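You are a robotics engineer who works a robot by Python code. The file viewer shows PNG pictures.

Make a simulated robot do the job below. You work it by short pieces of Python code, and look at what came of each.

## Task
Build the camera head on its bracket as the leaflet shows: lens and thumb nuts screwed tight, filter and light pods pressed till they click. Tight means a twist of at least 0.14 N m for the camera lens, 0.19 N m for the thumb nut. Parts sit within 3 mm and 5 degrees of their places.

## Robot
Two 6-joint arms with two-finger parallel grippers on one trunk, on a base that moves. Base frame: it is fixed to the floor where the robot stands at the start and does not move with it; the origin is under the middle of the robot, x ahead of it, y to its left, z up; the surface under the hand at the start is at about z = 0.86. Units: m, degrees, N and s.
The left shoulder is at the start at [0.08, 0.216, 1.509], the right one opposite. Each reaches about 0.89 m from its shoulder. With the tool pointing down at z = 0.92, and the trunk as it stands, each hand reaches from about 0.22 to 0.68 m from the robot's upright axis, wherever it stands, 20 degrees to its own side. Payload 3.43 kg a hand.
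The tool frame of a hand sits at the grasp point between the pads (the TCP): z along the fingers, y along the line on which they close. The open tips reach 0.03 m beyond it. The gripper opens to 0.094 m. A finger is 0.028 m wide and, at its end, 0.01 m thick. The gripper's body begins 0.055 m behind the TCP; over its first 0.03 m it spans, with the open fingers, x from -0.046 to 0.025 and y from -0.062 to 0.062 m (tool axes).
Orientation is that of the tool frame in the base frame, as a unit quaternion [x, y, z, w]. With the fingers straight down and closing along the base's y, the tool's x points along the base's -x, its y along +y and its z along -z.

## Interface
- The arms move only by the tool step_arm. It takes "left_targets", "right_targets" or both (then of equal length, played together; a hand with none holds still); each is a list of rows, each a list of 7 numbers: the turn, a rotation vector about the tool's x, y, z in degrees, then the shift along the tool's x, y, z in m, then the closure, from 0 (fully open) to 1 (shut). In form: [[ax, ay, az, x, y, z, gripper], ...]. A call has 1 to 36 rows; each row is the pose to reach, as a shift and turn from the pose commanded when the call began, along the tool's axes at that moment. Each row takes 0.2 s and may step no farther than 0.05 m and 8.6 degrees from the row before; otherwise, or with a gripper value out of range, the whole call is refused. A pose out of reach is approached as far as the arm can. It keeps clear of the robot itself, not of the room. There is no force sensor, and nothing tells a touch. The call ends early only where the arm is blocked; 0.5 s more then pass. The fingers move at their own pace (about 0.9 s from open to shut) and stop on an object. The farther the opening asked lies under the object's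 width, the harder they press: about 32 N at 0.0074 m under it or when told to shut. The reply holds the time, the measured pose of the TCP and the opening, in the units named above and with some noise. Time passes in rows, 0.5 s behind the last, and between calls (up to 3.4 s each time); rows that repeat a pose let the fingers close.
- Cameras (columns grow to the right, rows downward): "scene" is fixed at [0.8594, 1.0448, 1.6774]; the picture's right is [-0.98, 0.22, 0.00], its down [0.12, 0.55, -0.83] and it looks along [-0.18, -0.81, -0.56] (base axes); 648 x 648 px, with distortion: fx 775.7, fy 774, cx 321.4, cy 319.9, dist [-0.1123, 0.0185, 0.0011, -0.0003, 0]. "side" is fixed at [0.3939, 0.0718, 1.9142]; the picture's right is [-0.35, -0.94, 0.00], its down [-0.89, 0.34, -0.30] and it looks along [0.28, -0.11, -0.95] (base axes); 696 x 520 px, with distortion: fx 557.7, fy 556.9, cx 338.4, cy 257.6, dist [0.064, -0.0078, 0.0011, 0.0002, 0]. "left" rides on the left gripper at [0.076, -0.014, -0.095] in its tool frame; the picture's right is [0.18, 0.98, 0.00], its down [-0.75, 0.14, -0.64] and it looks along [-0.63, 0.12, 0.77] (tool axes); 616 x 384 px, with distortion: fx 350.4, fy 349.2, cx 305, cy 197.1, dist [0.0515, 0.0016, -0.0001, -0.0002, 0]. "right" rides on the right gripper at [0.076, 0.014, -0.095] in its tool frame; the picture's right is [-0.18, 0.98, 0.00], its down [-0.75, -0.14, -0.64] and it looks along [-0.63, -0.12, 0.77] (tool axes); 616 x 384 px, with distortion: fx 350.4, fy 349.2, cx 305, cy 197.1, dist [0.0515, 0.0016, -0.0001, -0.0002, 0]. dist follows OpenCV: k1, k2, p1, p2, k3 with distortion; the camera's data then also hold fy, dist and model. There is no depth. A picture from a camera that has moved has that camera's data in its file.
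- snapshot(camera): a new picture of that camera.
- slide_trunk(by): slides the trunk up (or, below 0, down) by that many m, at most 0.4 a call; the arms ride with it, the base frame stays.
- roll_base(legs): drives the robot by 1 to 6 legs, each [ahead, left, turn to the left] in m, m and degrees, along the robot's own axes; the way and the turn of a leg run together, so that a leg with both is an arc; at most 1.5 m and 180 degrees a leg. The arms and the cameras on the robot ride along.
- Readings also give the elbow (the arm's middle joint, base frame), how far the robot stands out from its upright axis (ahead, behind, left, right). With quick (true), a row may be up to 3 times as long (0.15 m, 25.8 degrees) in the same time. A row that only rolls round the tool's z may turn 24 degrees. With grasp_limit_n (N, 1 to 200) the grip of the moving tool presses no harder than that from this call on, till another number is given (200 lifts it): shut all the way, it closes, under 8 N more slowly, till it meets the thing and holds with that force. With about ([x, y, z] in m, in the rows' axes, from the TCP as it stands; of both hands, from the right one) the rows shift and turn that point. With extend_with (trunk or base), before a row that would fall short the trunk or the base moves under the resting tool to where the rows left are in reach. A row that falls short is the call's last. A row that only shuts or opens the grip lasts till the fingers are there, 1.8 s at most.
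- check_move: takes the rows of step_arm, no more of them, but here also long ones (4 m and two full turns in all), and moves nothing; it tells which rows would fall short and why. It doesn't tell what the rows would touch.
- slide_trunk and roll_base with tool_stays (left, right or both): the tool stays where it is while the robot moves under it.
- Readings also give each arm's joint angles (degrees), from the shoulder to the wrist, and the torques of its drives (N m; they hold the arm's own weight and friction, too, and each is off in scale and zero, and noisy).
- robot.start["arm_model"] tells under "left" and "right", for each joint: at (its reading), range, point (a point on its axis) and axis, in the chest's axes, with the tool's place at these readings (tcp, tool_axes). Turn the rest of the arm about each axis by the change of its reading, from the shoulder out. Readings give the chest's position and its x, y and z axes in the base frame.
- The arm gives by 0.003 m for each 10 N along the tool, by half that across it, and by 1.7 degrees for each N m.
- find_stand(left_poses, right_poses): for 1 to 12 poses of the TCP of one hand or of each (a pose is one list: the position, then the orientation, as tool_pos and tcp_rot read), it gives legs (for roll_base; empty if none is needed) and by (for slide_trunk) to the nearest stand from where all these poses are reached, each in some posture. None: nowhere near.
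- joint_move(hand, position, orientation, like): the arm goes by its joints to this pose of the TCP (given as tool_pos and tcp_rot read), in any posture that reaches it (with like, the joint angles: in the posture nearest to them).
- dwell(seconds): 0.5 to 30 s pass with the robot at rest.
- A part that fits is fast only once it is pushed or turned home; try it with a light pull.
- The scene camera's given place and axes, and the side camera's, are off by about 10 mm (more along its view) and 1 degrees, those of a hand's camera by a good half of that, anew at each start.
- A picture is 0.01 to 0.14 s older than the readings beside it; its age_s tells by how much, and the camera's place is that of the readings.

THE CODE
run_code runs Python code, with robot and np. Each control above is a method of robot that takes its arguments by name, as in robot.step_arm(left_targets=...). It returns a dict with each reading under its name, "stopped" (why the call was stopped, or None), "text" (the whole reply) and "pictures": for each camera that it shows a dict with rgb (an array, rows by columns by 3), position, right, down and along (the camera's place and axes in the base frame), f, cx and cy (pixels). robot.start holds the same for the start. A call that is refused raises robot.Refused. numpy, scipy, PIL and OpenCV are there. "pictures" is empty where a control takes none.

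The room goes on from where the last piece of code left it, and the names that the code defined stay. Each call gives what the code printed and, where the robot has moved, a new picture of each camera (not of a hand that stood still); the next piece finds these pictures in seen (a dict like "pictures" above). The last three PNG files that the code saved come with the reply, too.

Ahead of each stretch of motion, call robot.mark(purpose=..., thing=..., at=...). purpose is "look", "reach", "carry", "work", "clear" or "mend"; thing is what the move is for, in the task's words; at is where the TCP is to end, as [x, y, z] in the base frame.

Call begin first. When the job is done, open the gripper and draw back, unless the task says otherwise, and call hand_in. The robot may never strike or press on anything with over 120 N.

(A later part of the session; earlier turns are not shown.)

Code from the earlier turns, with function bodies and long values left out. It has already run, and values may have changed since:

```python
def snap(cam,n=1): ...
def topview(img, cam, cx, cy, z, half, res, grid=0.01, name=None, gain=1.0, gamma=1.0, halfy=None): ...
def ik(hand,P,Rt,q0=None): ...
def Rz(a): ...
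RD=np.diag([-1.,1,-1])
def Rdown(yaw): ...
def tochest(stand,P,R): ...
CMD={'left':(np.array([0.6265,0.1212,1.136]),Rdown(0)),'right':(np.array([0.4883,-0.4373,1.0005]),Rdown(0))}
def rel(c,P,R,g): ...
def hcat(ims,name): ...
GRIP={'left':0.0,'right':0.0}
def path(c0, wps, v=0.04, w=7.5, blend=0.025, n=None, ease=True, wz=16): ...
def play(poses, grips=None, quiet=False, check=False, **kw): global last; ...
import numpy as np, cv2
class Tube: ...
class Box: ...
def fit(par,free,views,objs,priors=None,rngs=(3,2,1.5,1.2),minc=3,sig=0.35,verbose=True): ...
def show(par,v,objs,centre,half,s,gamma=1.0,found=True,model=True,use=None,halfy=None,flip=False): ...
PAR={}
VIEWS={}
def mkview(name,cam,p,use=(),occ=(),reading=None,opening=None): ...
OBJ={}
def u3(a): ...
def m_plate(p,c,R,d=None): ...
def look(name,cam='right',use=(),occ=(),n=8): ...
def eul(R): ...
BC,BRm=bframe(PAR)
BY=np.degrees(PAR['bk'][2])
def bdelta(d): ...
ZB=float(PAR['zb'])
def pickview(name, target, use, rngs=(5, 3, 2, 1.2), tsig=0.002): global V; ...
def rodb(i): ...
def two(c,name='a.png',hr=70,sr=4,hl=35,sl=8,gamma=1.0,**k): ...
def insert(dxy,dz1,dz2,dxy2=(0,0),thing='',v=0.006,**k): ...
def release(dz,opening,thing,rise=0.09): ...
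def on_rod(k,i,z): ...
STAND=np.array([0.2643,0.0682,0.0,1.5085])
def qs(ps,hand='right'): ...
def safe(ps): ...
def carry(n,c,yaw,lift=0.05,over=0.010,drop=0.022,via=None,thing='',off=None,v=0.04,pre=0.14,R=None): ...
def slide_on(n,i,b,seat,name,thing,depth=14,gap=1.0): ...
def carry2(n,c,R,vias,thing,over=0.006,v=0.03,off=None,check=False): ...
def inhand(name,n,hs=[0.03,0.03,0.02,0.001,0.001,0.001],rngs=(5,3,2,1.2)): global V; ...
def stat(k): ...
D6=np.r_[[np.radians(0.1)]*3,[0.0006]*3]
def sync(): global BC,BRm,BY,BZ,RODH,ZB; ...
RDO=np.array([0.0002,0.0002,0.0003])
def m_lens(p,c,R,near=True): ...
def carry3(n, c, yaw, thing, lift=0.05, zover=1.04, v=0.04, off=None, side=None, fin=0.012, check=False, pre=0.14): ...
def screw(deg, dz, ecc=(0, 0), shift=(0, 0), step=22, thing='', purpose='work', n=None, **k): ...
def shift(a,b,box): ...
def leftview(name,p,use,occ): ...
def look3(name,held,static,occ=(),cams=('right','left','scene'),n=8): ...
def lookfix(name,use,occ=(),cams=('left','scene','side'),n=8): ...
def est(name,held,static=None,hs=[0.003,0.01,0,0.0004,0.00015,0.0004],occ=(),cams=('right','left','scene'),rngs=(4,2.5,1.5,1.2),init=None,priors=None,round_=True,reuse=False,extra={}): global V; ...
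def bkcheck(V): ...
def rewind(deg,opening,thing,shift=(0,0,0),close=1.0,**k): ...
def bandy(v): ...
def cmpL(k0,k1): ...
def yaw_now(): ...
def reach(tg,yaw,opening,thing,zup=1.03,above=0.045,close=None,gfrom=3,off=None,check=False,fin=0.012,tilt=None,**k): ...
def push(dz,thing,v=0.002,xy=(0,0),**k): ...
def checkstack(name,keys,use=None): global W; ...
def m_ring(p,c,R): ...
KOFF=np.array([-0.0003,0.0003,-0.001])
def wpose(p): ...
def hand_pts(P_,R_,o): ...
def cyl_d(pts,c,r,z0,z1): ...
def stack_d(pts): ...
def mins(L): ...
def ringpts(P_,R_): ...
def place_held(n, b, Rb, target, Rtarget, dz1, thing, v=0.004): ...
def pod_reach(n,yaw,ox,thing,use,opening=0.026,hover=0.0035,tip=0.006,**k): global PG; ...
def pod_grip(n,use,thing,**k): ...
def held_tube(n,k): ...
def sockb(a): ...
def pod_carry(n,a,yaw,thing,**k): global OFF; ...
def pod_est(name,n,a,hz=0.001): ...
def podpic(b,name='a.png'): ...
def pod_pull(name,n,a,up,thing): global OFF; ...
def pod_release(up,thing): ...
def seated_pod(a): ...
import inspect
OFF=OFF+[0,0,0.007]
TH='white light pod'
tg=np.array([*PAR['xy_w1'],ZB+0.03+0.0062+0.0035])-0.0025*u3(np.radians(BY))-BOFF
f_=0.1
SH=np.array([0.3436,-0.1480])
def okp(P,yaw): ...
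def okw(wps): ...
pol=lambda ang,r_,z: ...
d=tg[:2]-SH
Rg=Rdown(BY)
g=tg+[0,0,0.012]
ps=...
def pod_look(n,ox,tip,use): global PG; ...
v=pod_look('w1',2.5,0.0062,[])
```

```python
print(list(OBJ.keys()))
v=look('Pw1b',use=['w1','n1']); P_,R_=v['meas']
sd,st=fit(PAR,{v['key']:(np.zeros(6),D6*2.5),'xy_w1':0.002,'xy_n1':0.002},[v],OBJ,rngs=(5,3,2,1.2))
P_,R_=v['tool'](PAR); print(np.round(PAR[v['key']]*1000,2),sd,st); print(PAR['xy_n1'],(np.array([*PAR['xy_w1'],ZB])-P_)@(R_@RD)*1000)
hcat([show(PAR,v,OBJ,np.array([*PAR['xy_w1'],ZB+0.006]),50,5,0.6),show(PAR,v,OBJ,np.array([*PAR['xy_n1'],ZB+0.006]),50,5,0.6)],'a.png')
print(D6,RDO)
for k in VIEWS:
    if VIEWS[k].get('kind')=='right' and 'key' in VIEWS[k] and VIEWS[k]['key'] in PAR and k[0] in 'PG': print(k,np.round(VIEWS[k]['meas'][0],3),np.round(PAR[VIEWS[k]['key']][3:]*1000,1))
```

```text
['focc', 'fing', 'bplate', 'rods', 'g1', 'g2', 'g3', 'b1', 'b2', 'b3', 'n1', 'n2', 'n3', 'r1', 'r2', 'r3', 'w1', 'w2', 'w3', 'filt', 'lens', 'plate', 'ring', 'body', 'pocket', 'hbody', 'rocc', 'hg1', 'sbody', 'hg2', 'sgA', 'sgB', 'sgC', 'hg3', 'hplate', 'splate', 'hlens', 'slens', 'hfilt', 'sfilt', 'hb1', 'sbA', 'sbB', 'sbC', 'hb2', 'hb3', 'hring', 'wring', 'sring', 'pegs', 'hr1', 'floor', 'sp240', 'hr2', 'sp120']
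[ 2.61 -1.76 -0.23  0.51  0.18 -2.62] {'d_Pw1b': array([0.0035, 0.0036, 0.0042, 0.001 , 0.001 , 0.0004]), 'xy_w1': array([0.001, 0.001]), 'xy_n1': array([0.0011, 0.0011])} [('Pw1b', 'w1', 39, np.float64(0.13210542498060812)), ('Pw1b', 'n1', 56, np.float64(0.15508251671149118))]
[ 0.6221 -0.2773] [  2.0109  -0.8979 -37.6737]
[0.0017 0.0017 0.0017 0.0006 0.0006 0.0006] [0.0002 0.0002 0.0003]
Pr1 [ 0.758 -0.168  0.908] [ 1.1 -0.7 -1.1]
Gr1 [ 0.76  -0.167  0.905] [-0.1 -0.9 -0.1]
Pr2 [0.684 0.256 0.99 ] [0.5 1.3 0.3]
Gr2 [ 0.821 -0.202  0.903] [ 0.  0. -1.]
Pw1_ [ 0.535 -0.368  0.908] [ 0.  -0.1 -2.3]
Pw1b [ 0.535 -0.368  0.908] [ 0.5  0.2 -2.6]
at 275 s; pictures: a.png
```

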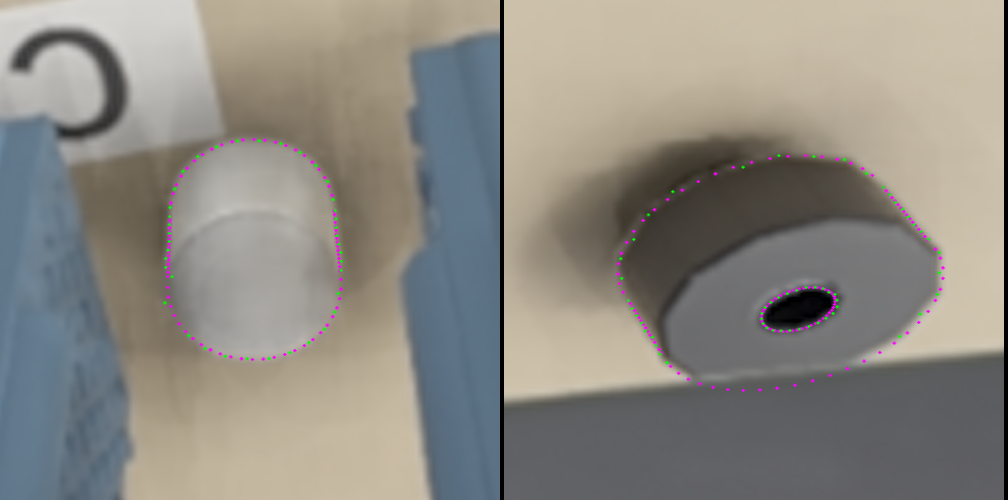

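```python
PG['e']=np.array([-0.45,-0.9,-1.6])
v=pod_grip('w1',['n1'],TH)
hcat([show(PAR,v,OBJ,(308,145),50,5,0.6)],'a.png')
```

```text
right t 275.9 P [ 0.5344 -0.3686  0.9066] meas-cmd mm [ 0.3  1.  -0.9] deg [ 0.22 -0.13  0.27] open 0.0126 q [49.3, -10.0, 0.0, 100.7, 0.2, -90.8, -42.1] tq [-0.7, 6.18, 0.22, 6.92, 0.02, 0.02, -0.02] zc 1.5083 
d [-0.8   1.11  0.1  -0.23 -0.1  -0.9 ] true-cmd [-0.24  0.57 -1.67] [ 0.18 -0.1   0.25] h [ -0.31   3.27   0.     3.16  -0.04 -37.64] [('hw1', 20, 0.21), ('n1', 55, 0.19)]
at 276 s; pictures: scene, right, side, a.png
```

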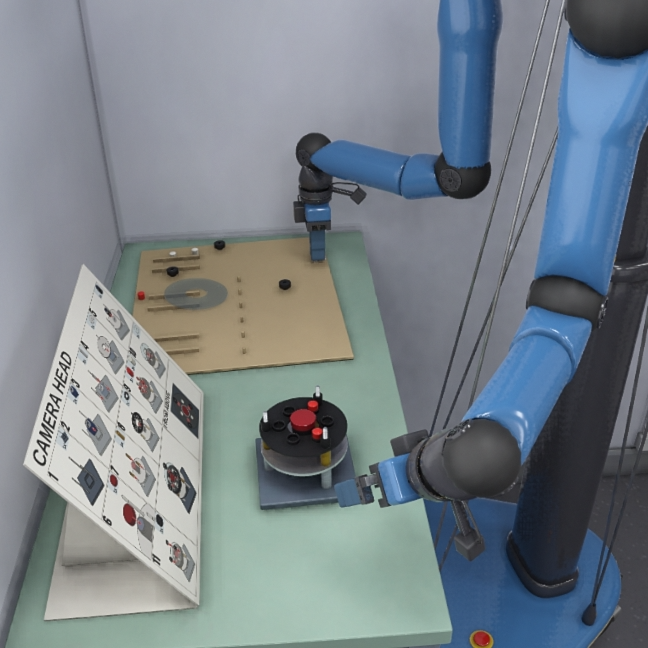

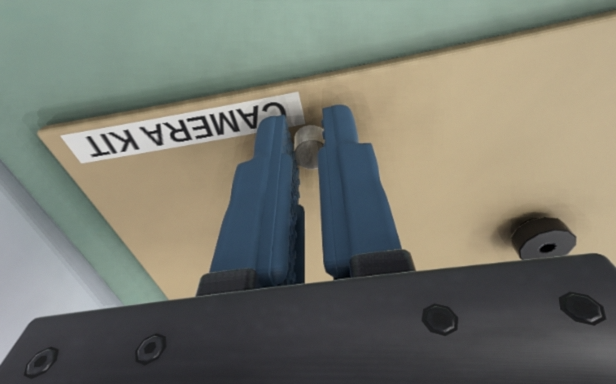

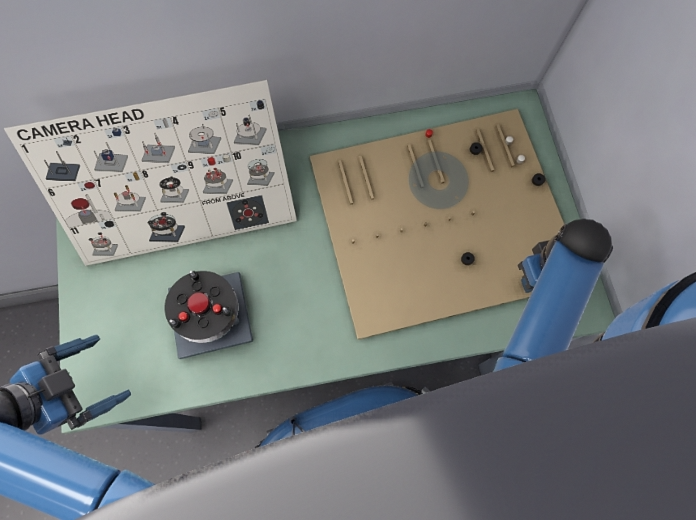

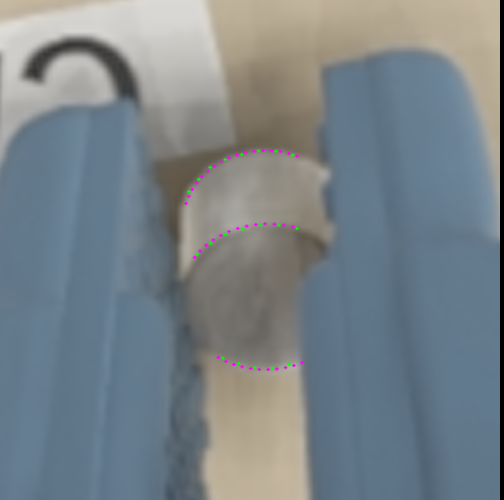

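```python
def inner(ps):
    c=np.array(STAND[:2]); hd=np.radians(STAND[2]); Rc=Rz(STAND[2])[:2,:2]; sh=c+Rc@[0.0796,-0.2155]; m=1
    for P_,R_ in ps:
        d=Rc.T@(P_[:2]-sh); a=np.degrees(np.arctan2(d[1],d[0])); lim=np.interp(-a,[0,15,30,35,42,49,55,70],[0.12,0.16,0.245,0.257,0.268,0.268,0.276,0.29])
        m=min(m,np.hypot(*d)-lim)
    return m
print(STAND, Rz(10))
def carry4(n,c,yaw,thing,vias=(),lift=0.045,zover=1.028,v=0.036,off=None,fin=0.012,check=False,pre=0.14,Rt=None):
    Rt=Rdown(yaw) if Rt is None else Rt; Pt=np.array(c)-Rt@RD@PAR['h_'+n][3:]-(KOFF if off is None else off); P0,R0=CMD['right']
    y0=eul(R0@RD)[2]; j7=last['right_joint angles'][6]+last['right_joint angles'][0]-STAND[2]; y0=y0+360*np.round((-j7-y0)/360)
    a=P0+[0,0,lift]; src=np.array([*vias[-1],0]) if len(vias) else P0
    d=Pt-src; d[2]=0; d/=np.linalg.norm(d); p1=Pt-d*pre; p1[2]=zover-0.004
    pts=[a]+[np.array([*x,0.0]) for x in vias]; pts+=[(pts[-1]+p1)/2,p1]; s=np.r_[0,np.cumsum([np.linalg.norm((q-p)[:2]) for p,q in zip(pts[:-1],pts[1:])])]
    wps=[(a,R0)]
    for p,si in zip(pts[1:],s[1:]):
        wps.append((np.array([p[0],p[1],a[2]+(p1[2]-a[2])*si/s[-1]]),Rdown(y0+(yaw-y0)*si/(s[-1]+pre))))
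    top=np.array([Pt[0],Pt[1],zover]); f=Pt+[0,0,fin]; wps+=[(top,Rt),(f,Rt)]
    ps=path(CMD['right'],wps,v=v,w=8.3,blend=0.022)+path((f,Rt),[(Pt,Rt)],v=0.006,ease=False)
    safe(ps); mi=inner(ps); assert mi>0.008,mi
    if check: return len(ps),mi,play({'right':ps[:36]},check=True)
    robot.mark(purpose='carry',thing=thing,at=[float(x) for x in Pt])
    if len(ps)>36: play({'right':ps[:18]},quiet=True); ps=ps[18:]
    return play({'right':ps})
def pod_carry(n,a,yaw,thing,**k):
    global OFF
    carry4(n,BC+bdelta(sockb(a)+[0,0,9.5]),yaw,thing,**k); OFF=KOFF.copy()
    b,R=est('H'+n,n,hs=[0.003,0.008,0,0.0006,0.0002,0.001],extra={'s_ring':[0.001,0.001,0.002,0.0002,0.0002,0.0001]}); print('to socket',b-sockb(a)); return b,R
PAR['h_w1'][3]=0.0027; PAR['h_w1'][5]=-0.0368
print(carry4('w1',BC+bdelta(sockb(180)+[0,0,9.5]),BY,TH,vias=[(0.58,-0.315)],check=True))
b,R=pod_carry('w1',180,BY,TH,vias=[(0.58,-0.315)]); podpic(b)
```

```text
[0.2643 0.0682 0.     1.5085] [[ 0.9848 -0.1736  0.    ]
 [ 0.1736  0.9848  0.    ]
 [ 0.      0.      1.    ]]
(23, np.float64(0.021693744154664685), 'every row is in reach')
right t 280.9 P [0.6614 0.2328 0.9968] meas-cmd mm [ 0.7  0.9 -1.3] deg [ 0.22 -0.13  0.27] open 0.0126 q [-50.2, 22.8, 0.0, 76.2, 0.0, -98.9, 57.4] tq [0.05, 15.95, -0.19, 7.68, -0.01, -0.06, -0.03] zc 1.5094 
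d [ 0.87  2.92 -0.34  0.33  0.79 -0.38] h [ -0.09   7.29   0.     3.46  -0.   -38.07] true-cmd [ 0.25  1.49 -0.54] [0.23 0.02 0.17]
in bracket frame [-32.63   1.38  86.09] [0.22 0.47 0.17]
to socket [1.0831 1.9557 8.556 ]
at 281 s; pictures: scene, right, side, a.png
```

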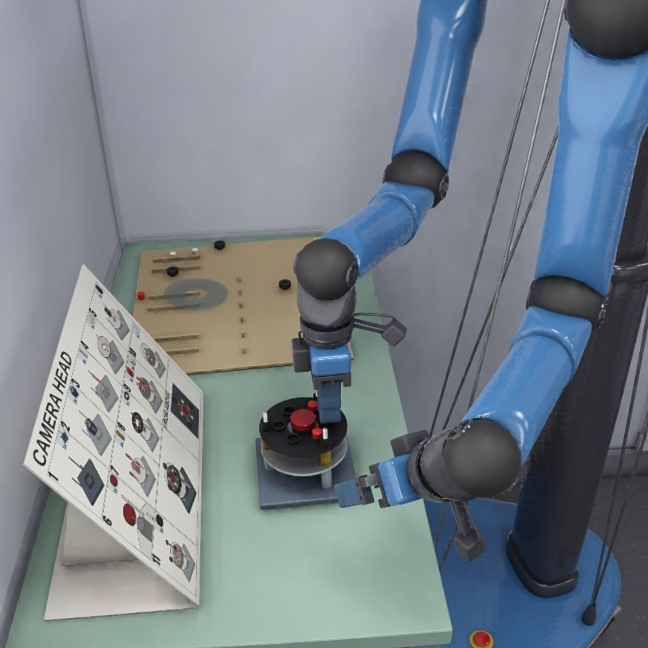

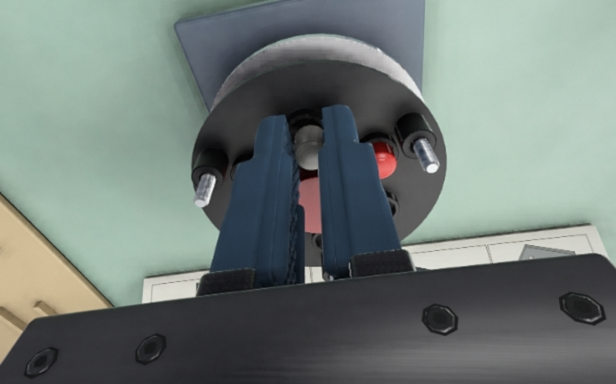

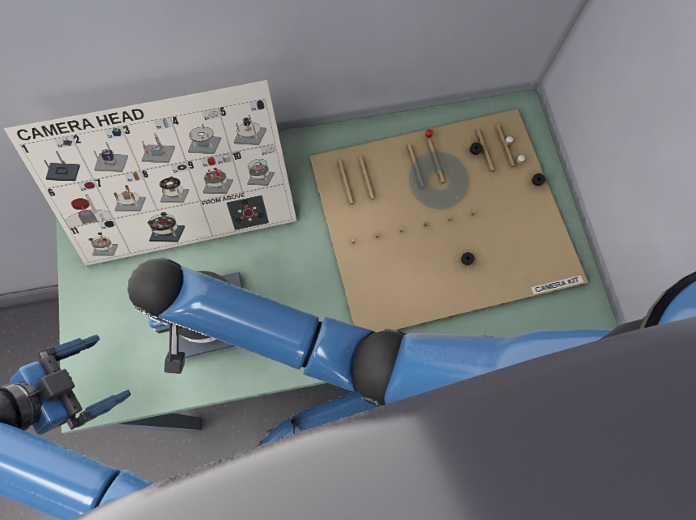

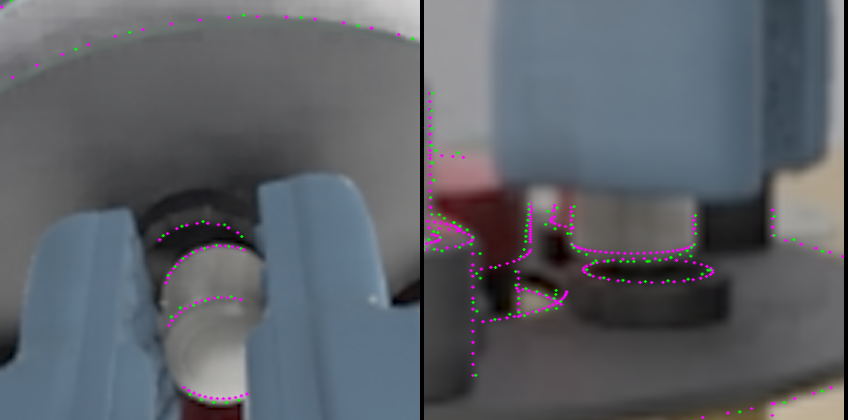

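```python
e=b-sockb(180); print(e)
r=insert((-e[0],-e[1]),-1.0,-(e[2]+0.5),thing=TH,v=0.002)
b,R=pod_est('Iw1','w1',180); podpic(b)
```

```text
[1.0831 1.9557 8.556 ]
right t 282.7 P [0.6588 0.2305 0.989 ] meas-cmd mm [-0.5  0.4 -0. ] deg [ 0.33 -0.25  0.27] open 0.0126 q [-50.2, 22.5, 0.0, 75.4, 0.0, -97.6, 57.4] tq [0.27, 14.65, -0.4, 6.6, -0.01, 0.16, -0.13] zc 1.5086 
d [ 0.13  4.78 -1.31  0.55  0.41  0.8 ] h [ -0.1    9.5    0.     3.71   0.06 -37.66] true-cmd [0.07 1.47 1.35] [0.28 0.09 0.14]
in bracket frame [-33.69  -0.52  79.33] [0.26 0.67 0.15]
to socket [ 0.0574 -0.0184  1.8044]
at 283 s; pictures: scene, right, side, a.png
```

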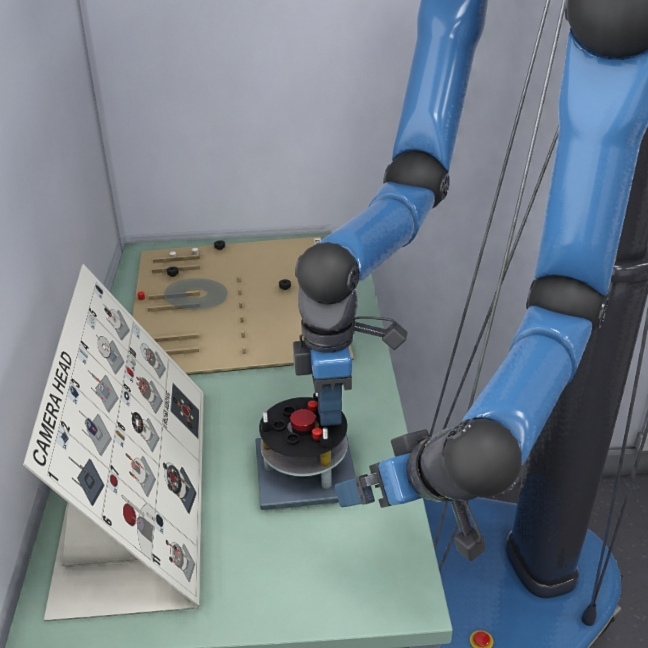

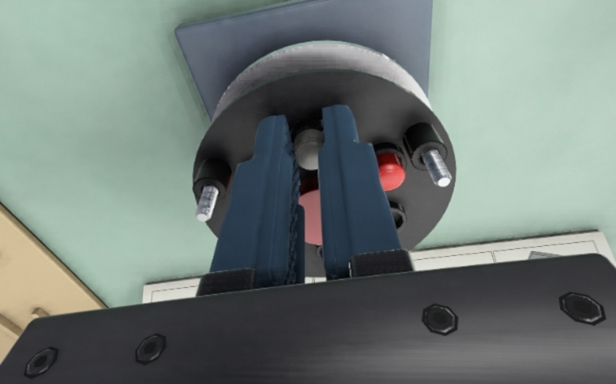

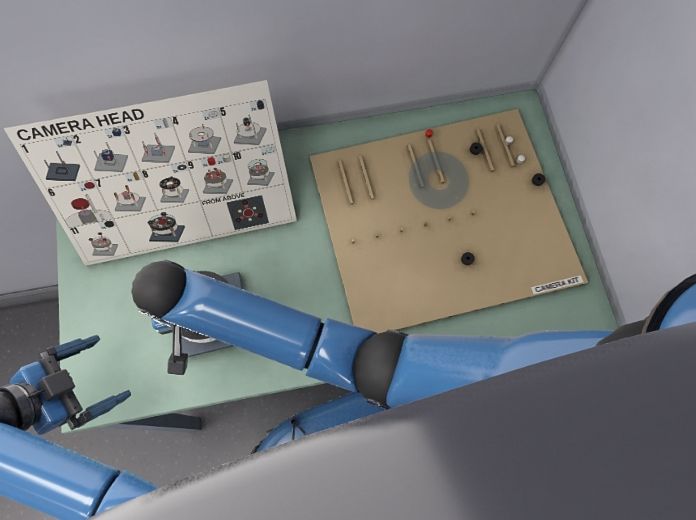

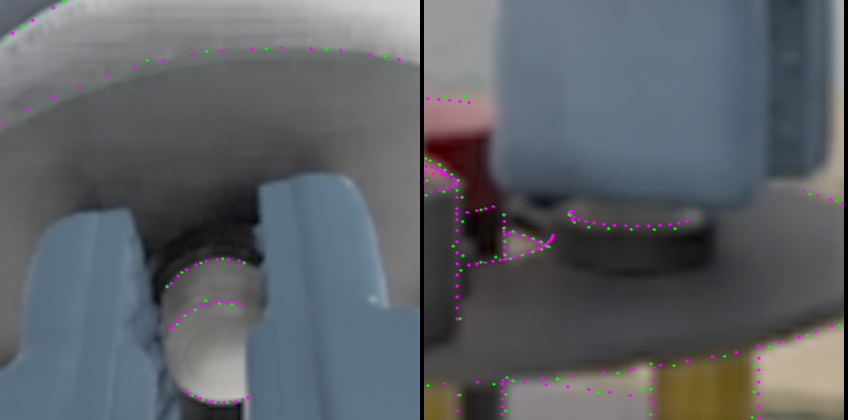

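```python
push(5.5,TH,v=0.003); OFF=OFF+[0,0,0.005]
b,R=pod_est('Iw1b','w1',180); podpic(b)
```

```text
right t 283.4 P [0.6586 0.2306 0.9889] meas-cmd mm [-0.7  0.5  5.4] deg [ 0.44 -0.37  0.16] open 0.0126 q [-50.2, 22.6, 0.0, 75.2, -0.1, -97.3, 57.4] tq [-0.49, 9.01, 0.2, 2.11, 0.02, 0.36, -0.16] zc 1.5091 
d [-0.73  6.71 -1.94  1.05  0.83  0.87] h [ -0.09  11.1    0.     3.71   0.05 -37.69] true-cmd [0.04 1.63 6.73] [0.32 0.01 0.03]
in bracket frame [-33.7   -0.36  79.19] [0.31 0.68 0.04]
to socket [0.0856 0.0124 1.6435]
at 283 s; pictures: scene, side, a.png
```

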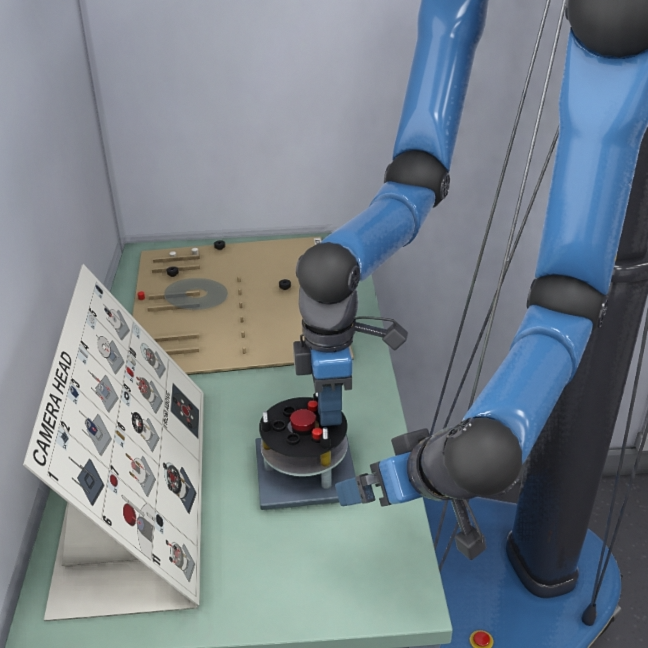

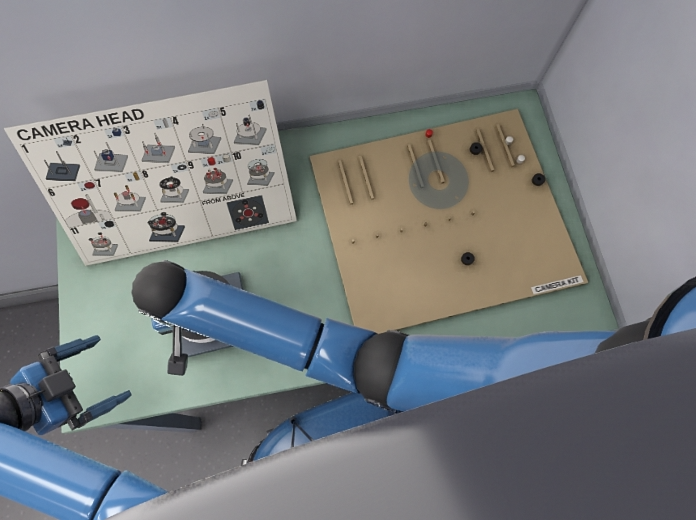

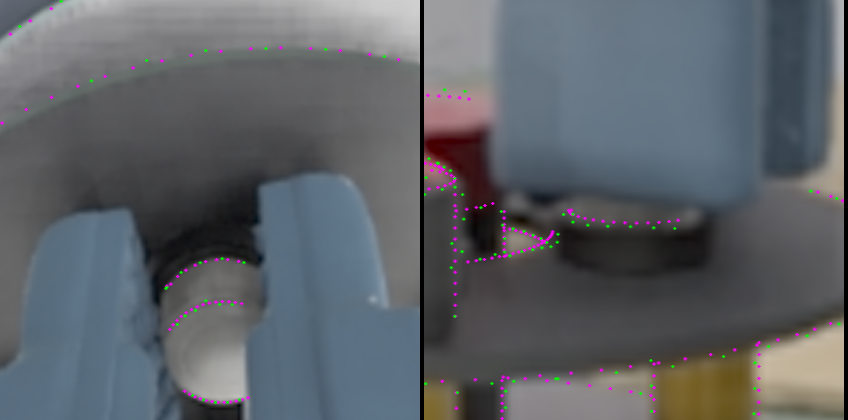

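```python
print(pod_pull('Lw1','w1',180,9.8,TH))
```

```text
right t 284.5 P [0.6598 0.2318 0.9922] meas-cmd mm [ 0.5  1.7 -1.1] deg [ 0.22 -0.13  0.16] open 0.0126 q [-50.1, 22.5, 0.0, 75.9, 0.1, -98.2, 57.4] tq [-0.7, 17.41, -0.04, 7.59, 0.01, -0.04, -0.04] zc 1.5085 
d [ 0.69  6.37 -0.65  0.63  1.06  0.59] h [ -0.15  15.48   0.     3.82   0.05 -37.81] true-cmd [ 0.48  1.65 -0.4 ] [0.24 0.28 0.1 ]
in bracket frame [-33.32  -0.35  81.73] [0.19 1.19 0.1 ]
pod rose 4.18 socket rose 2.47 pod over socket floor 1.71 ring tilt [-0.04 -0.15]
(np.float64(1.709973632425104), np.float64(2.473190986199725))
at 285 s; pictures: scene, side, a.png
```

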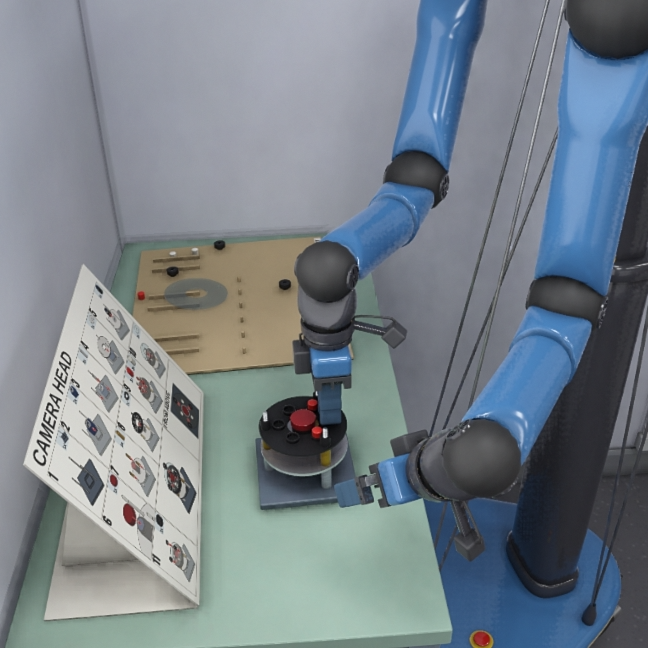

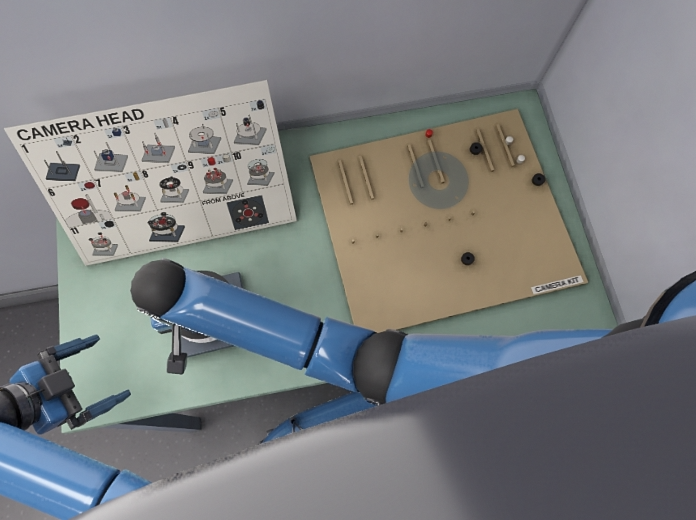

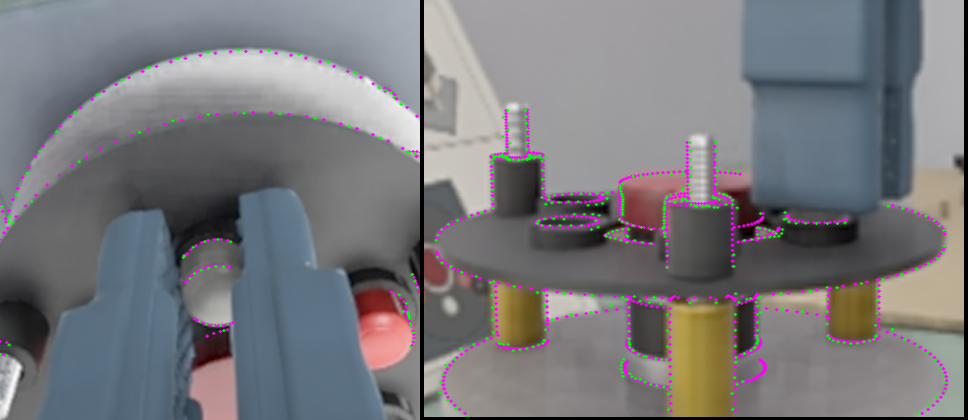

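```python
push(3.6,TH,v=0.003,quiet=True); pod_release(0,TH); seated_pod(180)
pts={'r3':(0.906,-0.318,0.903),'w3':(0.831,-0.474,0.903),'w2':(0.783,-0.469,0.903),'n2':(0.837,-0.393,0.905),'n1':(0.622,-0.277,0.905),'n1up':(0.622,-0.277,0.96),'n3':(0.727,-0.481,0.905),'dif':(0.80,-0.29,0.9),'mid':(0.66,0.05,1.04),
 'A':(0.748,0.221,1.0),'B':(0.665,0.186,1.06),'C':(0.6765,0.2755,1.0),'s60':(0.721,0.257,0.988)}
def table(st):
    o=[]
    for k,p in pts.items():
        q,e=ik('right',*tochest(st,np.array(p),Rdown(0)),np.array([0,20,0,70,0,-90,0.])); o.append('%s %d/%d%s'%(k,q[3],q[5],'!' if e>1 else ''))
    q,e=ik('left',*tochest(st,*CMD['left']),np.array(last['left_joint angles']))
    print(np.round(st,3),'|',' '.join(o),'| L',np.round(q),round(e,1))
for st in ([0.2643,0.0682,0,1.5085],[0.2643,0.0682,0,1.4585],[0.2643,0.0682,0,1.4385],[0.309,0.033,0,1.5085],[0.285,0.02,6,1.5085],[0.275,0.015,10,1.5085],[0.30,0.04,3,1.5085]): table(np.array(st))
```

```text
[0.264 0.068 0.    1.508] | r3 12/-59! w3 12/-59! w2 30/-69 n2 24/-67 n1 97/-90 n1up 108/-100 n3 51/-79 dif 60/-82 mid 109/-113 A 60/-93 B 92/-112 C 63/-94 s60 55/-89 | L [  47.   -1.    0.   98.   42. -113. -116.] 0.0
[0.264 0.068 0.    1.458] | r3 12/-65 w3 17/-68 w2 50/-83 n2 47/-83 n1 107/-99 n1up 116/-109 n3 64/-89 dif 71/-91 mid 114/-122 A 69/-102 B 98/-120 C 71/-103 s60 65/-99 | L [  47.   -0.    0.  107.   45. -120. -109.] 0.0
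[0.264 0.068 0.    1.438] | r3 31/-77 w3 32/-78 w2 55/-88 n2 53/-87 n1 110/-103 n1up 118/-113 n3 68/-93 dif 75/-95 mid 117/-126 A 71/-105 B 100/-123 C 74/-106 s60 68/-102 | L [  47.    0.    0.  110.   46. -122. -106.] 0.0
[0.309 0.033 0.    1.508] | r3 37/-72 w3 40/-74 w2 57/-81 n2 55/-80 n1 105/-89 n1up 115/-99 n3 69/-85 dif 74/-86 mid 111/-114 A 62/-94 B 93/-112 C 62/-94 s60 56/-90 | L [  56.   -1.    0.   98.   39. -119. -123.] 0.0
[0.285 0.02  6.    1.508] | r3 36/-72 w3 40/-74 w2 58/-81 n2 55/-80 n1 105/-89 n1up 115/-99 n3 69/-85 dif 74/-86 mid 111/-114 A 61/-93 B 92/-112 C 60/-93 s60 54/-89 | L [  45.    4.    0.   93.   41. -115. -119.] 0.0
[ 0.275  0.015 10.     1.508] | r3 38/-73 w3 41/-74 w2 58/-81 n2 56/-81 n1 105/-89 n1up 116/-99 n3 69/-85 dif 75/-86 mid 111/-114 A 62/-94 B 93/-112 C 62/-94 s60 56/-90 | L [  38.    7.    0.   89.   41. -113. -118.] 0.0
[0.3   0.04  3.    1.508] | r3 36/-72 w3 37/-73 w2 56/-80 n2 54/-80 n1 105/-89 n1up 115/-99 n3 67/-85 dif 74/-86 mid 113/-114 A 65/-95 B 95/-113 C 66/-95 s60 60/-91 | L [  49.   -1.    0.   98.   40. -117. -120.] 0.0
at 286 s; pictures: scene, right, side
```

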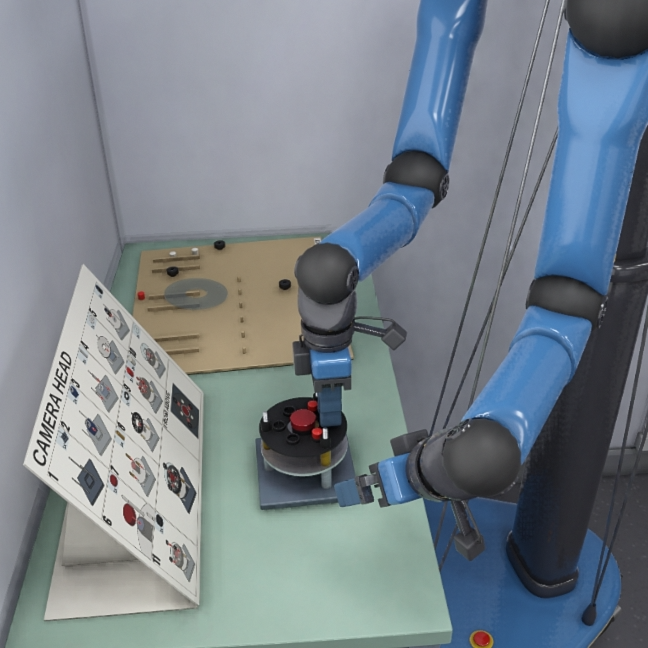

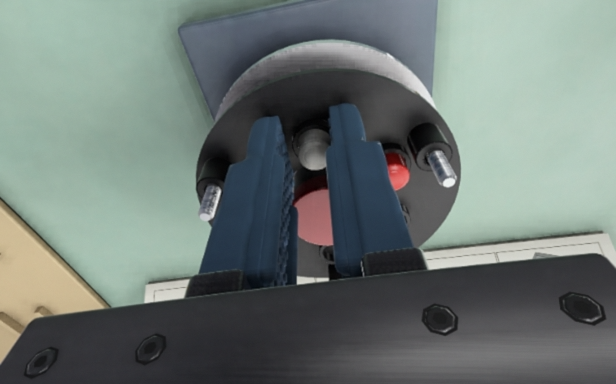

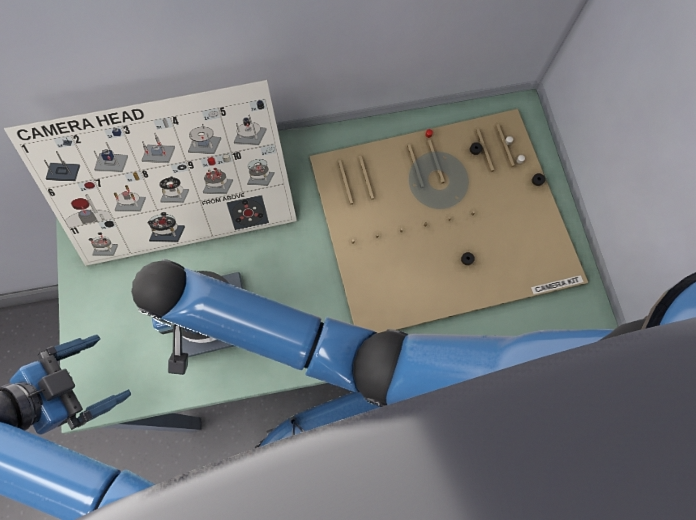

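```python
LIM={}
for ang in (-10,-15,-20,-24,-27,-30,-33,-36):
    lo,hi=0.12,0.30
    for it in range(6):
        m_=(lo+hi)/2
        t=okw([(CMD['right'][0]+[0,0,0.04],BY),(pol(0,0.40,1.0),0),(pol(ang,0.33,0.96),0),(pol(ang,m_,0.905),0)])
        if t.startswith('every'): hi=m_
        else: lo=m_
    LIM[ang]=hi
print({k:round(v,3) for k,v in LIM.items()})
vs=VIEWS['side0']; print(vs.keys())
cam=vs['cam'](PAR) if callable(vs['cam']) else vs['cam']; print([a for a in dir(cam) if not a.startswith('_')])
```

```text
{-10: 0.123, -15: 0.123, -20: 0.185, -24: 0.213, -27: 0.227, -30: 0.241, -33: 0.249, -36: 0.255}
dict_keys(['name', 'kind', 'img', 'ch', 'use', 'occ', 'cam', 'found'])
['K', 'R', 'adj', 'd', 'moved', 'onz', 'proj', 'ray', 't']
at 286 s; pictures: scene, side
```

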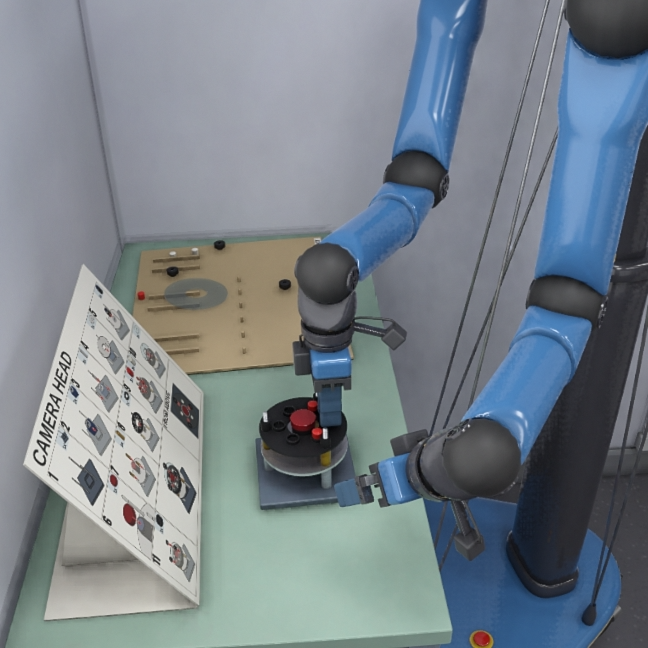

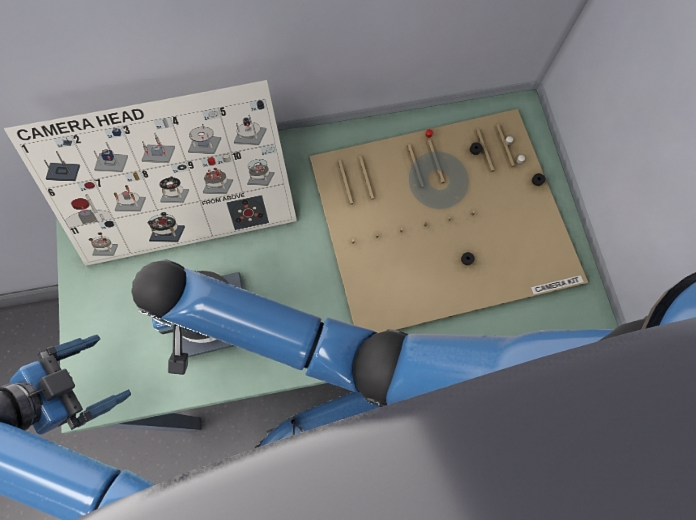

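```python
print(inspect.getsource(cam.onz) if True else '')
for nm,uv,z in (('leg foot',(201,417),0),('leg foot',(200,430),0),('leg top',(128,420),0.80),('FL',(63,432),0.86),('FR',(616,330),0.86),('BR',(538,90),0.86),('base edge',(262,442),0.15),('base edge',(340,400),0.15),('base edge',(400,386),0.15)):
    print(nm,np.round(cam.onz(np.array(uv,float),z),3))
def lim(a): return np.interp(-a,[0,15,20,24,27,30,33,36,42,49,55,70],[0.12,0.125,0.185,0.213,0.227,0.241,0.249,0.255,0.268,0.268,0.276,0.29])
def inner(ps,st=None):
    st=STAND if st is None else st
    Rc=Rz(st[2])[:2,:2]; sh=np.array(st[:2])+Rc@[0.0796,-0.2155]; m=1
    for P_,R_ in ps:
        d=Rc.T@(np.array(P_[:2])-sh); m=min(m,np.hypot(*d)-lim(np.degrees(np.arctan2(d[1],d[0]))))
    return m
for hd in (5,7,9):
  for sx,sy in ((0.380,-0.178),(0.385,-0.175),(0.378,-0.19),(0.385,-0.19),(0.375,-0.205),(0.39,-0.17)):
    c=np.array([sx,sy])-Rz(hd)[:2,:2]@[0.0796,-0.2155]; st=np.array([*c,hd,1.5085]); print('n1 margin %.3f'%inner([(pts['n1'],0)],st),end=' '); table(st)
```

```text
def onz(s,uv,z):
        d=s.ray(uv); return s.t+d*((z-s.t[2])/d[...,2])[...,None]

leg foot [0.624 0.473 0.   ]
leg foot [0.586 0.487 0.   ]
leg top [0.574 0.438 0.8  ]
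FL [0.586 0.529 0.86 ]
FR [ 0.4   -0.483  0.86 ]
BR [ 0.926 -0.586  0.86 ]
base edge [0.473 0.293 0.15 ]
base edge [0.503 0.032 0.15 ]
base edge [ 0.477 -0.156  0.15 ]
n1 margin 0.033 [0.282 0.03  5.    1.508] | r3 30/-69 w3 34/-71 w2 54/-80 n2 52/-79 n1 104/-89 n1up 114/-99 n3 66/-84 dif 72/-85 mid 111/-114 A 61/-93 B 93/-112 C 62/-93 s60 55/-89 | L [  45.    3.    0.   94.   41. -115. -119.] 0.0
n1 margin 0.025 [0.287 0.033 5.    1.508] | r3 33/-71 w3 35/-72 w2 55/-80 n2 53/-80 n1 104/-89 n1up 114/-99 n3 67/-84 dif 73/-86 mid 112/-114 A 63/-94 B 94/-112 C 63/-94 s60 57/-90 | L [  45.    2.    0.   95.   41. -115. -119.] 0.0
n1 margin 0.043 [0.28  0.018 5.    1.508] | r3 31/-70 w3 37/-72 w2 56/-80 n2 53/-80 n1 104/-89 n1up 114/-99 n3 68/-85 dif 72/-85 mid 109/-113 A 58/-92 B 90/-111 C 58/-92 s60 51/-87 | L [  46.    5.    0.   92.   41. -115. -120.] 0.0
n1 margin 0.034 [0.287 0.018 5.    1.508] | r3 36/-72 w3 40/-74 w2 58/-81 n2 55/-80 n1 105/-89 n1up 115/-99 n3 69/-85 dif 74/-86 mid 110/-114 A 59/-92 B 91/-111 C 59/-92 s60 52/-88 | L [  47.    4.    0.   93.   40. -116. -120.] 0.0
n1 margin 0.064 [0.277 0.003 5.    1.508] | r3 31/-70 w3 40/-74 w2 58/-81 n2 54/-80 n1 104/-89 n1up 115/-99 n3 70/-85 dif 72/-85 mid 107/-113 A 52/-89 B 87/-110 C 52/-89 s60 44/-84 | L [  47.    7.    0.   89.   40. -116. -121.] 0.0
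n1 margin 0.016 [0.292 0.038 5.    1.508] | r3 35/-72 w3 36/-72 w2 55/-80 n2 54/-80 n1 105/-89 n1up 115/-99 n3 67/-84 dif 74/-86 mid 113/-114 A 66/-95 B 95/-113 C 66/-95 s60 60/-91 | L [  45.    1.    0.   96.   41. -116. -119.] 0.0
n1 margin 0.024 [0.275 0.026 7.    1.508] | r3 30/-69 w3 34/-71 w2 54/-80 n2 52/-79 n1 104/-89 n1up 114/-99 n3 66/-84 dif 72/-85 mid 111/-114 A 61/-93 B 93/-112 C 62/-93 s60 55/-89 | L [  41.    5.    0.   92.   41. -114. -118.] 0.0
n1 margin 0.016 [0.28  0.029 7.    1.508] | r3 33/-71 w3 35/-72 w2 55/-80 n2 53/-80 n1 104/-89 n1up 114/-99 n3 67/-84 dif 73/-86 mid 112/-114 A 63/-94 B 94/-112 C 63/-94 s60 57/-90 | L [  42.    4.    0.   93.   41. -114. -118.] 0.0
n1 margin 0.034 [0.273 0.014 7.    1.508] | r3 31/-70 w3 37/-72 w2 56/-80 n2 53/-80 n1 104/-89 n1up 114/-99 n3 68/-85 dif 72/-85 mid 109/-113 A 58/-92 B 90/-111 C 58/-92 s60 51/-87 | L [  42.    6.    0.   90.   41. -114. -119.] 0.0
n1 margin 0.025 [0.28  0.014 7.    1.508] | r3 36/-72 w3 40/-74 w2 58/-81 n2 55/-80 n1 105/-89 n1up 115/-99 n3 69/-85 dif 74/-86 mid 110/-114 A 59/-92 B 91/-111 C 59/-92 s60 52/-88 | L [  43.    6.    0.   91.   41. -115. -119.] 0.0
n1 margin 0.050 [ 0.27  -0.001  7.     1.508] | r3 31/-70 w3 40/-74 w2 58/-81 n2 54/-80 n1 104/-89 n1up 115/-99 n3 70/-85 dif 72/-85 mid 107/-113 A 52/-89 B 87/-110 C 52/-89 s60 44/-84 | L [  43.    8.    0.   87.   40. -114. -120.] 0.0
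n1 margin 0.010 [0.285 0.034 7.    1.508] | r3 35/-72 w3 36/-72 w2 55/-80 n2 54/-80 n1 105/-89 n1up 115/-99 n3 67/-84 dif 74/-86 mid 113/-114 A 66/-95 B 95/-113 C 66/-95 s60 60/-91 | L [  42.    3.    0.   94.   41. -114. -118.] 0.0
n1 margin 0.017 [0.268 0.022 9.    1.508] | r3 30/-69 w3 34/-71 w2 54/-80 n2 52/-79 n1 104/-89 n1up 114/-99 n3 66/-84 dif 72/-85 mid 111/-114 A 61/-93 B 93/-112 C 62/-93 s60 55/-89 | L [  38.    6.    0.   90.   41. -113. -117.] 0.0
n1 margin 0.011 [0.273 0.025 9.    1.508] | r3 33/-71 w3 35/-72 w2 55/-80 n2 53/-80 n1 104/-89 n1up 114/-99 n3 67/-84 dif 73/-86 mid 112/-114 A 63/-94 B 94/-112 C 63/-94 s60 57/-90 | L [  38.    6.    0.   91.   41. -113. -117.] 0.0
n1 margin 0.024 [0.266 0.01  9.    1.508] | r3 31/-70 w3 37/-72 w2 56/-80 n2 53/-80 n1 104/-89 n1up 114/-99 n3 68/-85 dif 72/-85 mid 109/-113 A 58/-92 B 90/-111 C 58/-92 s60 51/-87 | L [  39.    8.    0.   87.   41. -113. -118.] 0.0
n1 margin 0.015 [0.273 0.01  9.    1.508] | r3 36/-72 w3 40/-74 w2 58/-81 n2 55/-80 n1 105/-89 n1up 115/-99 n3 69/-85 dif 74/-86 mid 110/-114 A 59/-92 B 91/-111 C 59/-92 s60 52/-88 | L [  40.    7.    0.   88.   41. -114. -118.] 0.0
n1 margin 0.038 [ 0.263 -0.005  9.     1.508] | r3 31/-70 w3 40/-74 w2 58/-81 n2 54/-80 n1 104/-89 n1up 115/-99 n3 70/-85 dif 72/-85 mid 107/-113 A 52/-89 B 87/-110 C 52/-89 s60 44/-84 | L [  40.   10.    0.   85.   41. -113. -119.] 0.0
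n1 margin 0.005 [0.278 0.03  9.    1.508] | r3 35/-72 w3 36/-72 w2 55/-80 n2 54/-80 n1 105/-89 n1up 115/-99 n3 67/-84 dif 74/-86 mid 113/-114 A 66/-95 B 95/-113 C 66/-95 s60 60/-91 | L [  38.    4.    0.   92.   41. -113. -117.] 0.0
at 286 s; pictures: none, as the robot has not moved
```

```python
sc=snap('scene',8); sd_=snap('side',8)
vS=mkview('scene9','scene',sc,[],[]); vD=mkview('side9','side',sd_,[],[])
cS=vS['cam'](PAR); cD=vD['cam'](PAR)
def crop(img,x0,y0,x1,y1,s): return cv2.resize(np.clip(img[y0:y1,x0:x1],0,255).astype(np.uint8),None,fx=s,fy=s,interpolation=cv2.INTER_CUBIC)
hcat([crop(vS['img'],70,150,250,320,4),crop(vD['img'],400,30,600,200,4)],'a.png')
a=topview(vD['img'],cD,0.83,-0.39,ZB+0.008,0.125,0.00028,grid=0.02,halfy=0.17,name='b.png')
```

```text
at 286 s; pictures: a.png, b.png
```

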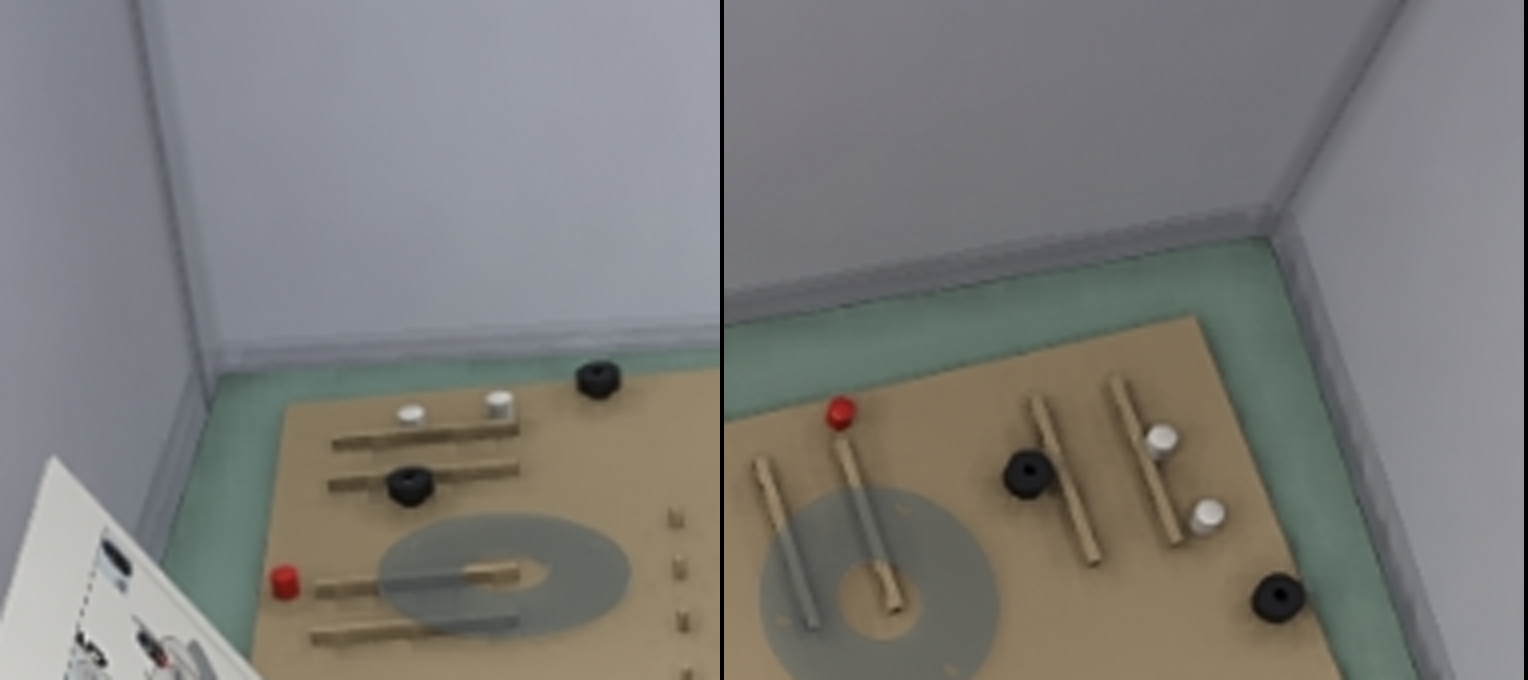

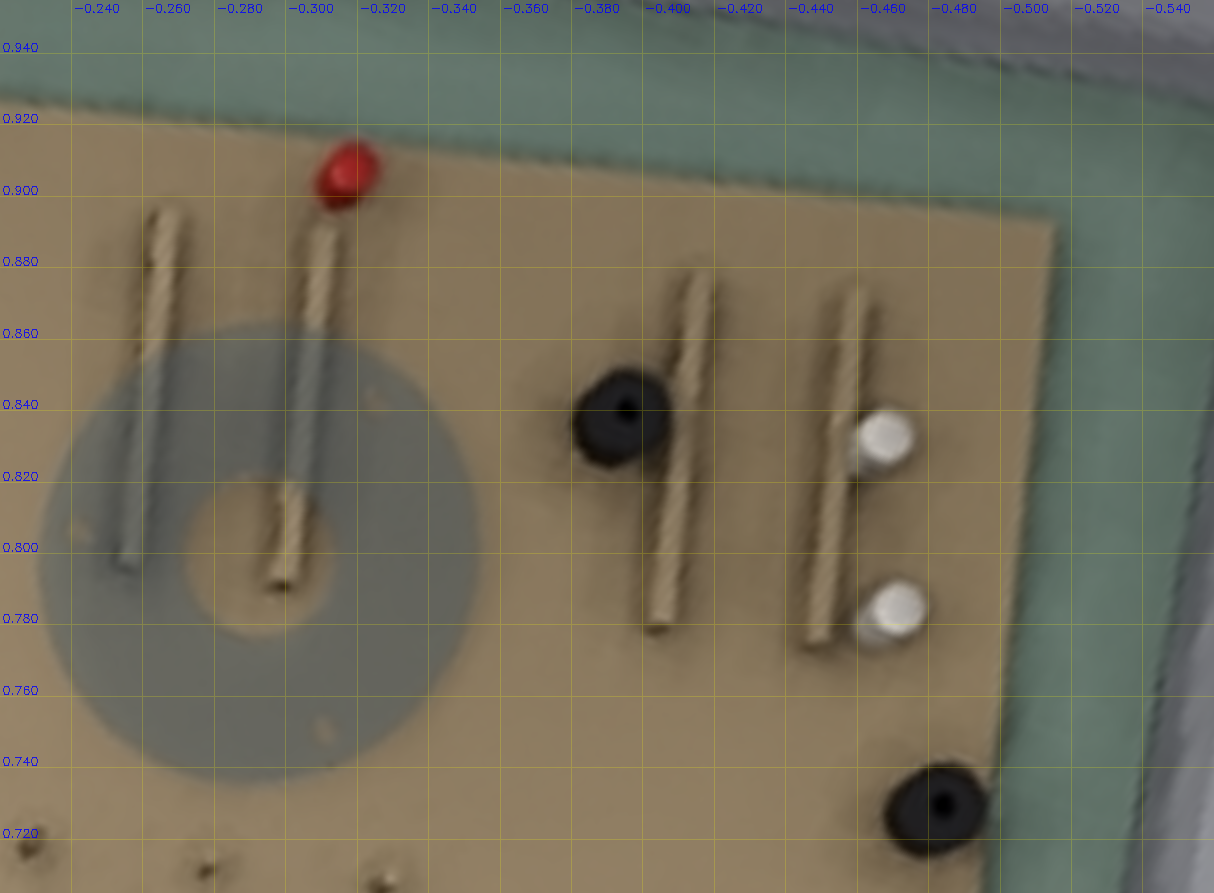

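```python
def vline(cam,uvs):
    d=np.array([cam.ray(np.array(u,float)) for u in uvs]); a=np.arctan2(d[:,1],d[:,0]); print(np.degrees(a)); a=a.mean(); return cam.t[:2],np.array([np.cos(a),np.sin(a)])
p1,d1=vline(cS,[(105,150),(121.3,247.5),(82,10)]); p2,d2=vline(cD,[(570.3,30),(539,83.8),(588,2)])
s=np.linalg.solve(np.c_[d1,-d2],p2-p1); print('wall corner',p1+s[0]*d1)
print('table corner',cD.onz(np.array([400+545/4,30+237/4]),0.86),cS.onz(np.array([70+215/4,150+375/4]),0.86))
print('back edge',cD.onz(np.array([400,30+322/4]),0.86),cD.onz(np.array([290,128.]),0.86),'right edge',cD.onz(np.array([400+(1415-724)/4,30+678/4]),0.86))
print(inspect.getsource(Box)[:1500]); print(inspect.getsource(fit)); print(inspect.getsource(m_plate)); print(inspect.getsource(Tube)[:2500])
```

```text
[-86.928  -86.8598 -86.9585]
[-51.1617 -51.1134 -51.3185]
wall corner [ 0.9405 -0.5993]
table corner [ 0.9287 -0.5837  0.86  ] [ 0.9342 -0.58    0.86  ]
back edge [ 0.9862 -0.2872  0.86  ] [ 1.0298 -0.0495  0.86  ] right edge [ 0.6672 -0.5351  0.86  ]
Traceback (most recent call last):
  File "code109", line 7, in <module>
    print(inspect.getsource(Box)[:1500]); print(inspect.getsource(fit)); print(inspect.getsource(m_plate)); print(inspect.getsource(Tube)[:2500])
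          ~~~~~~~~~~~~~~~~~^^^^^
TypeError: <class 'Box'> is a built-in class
at 286 s; pictures: none, as the robot has not moved
```

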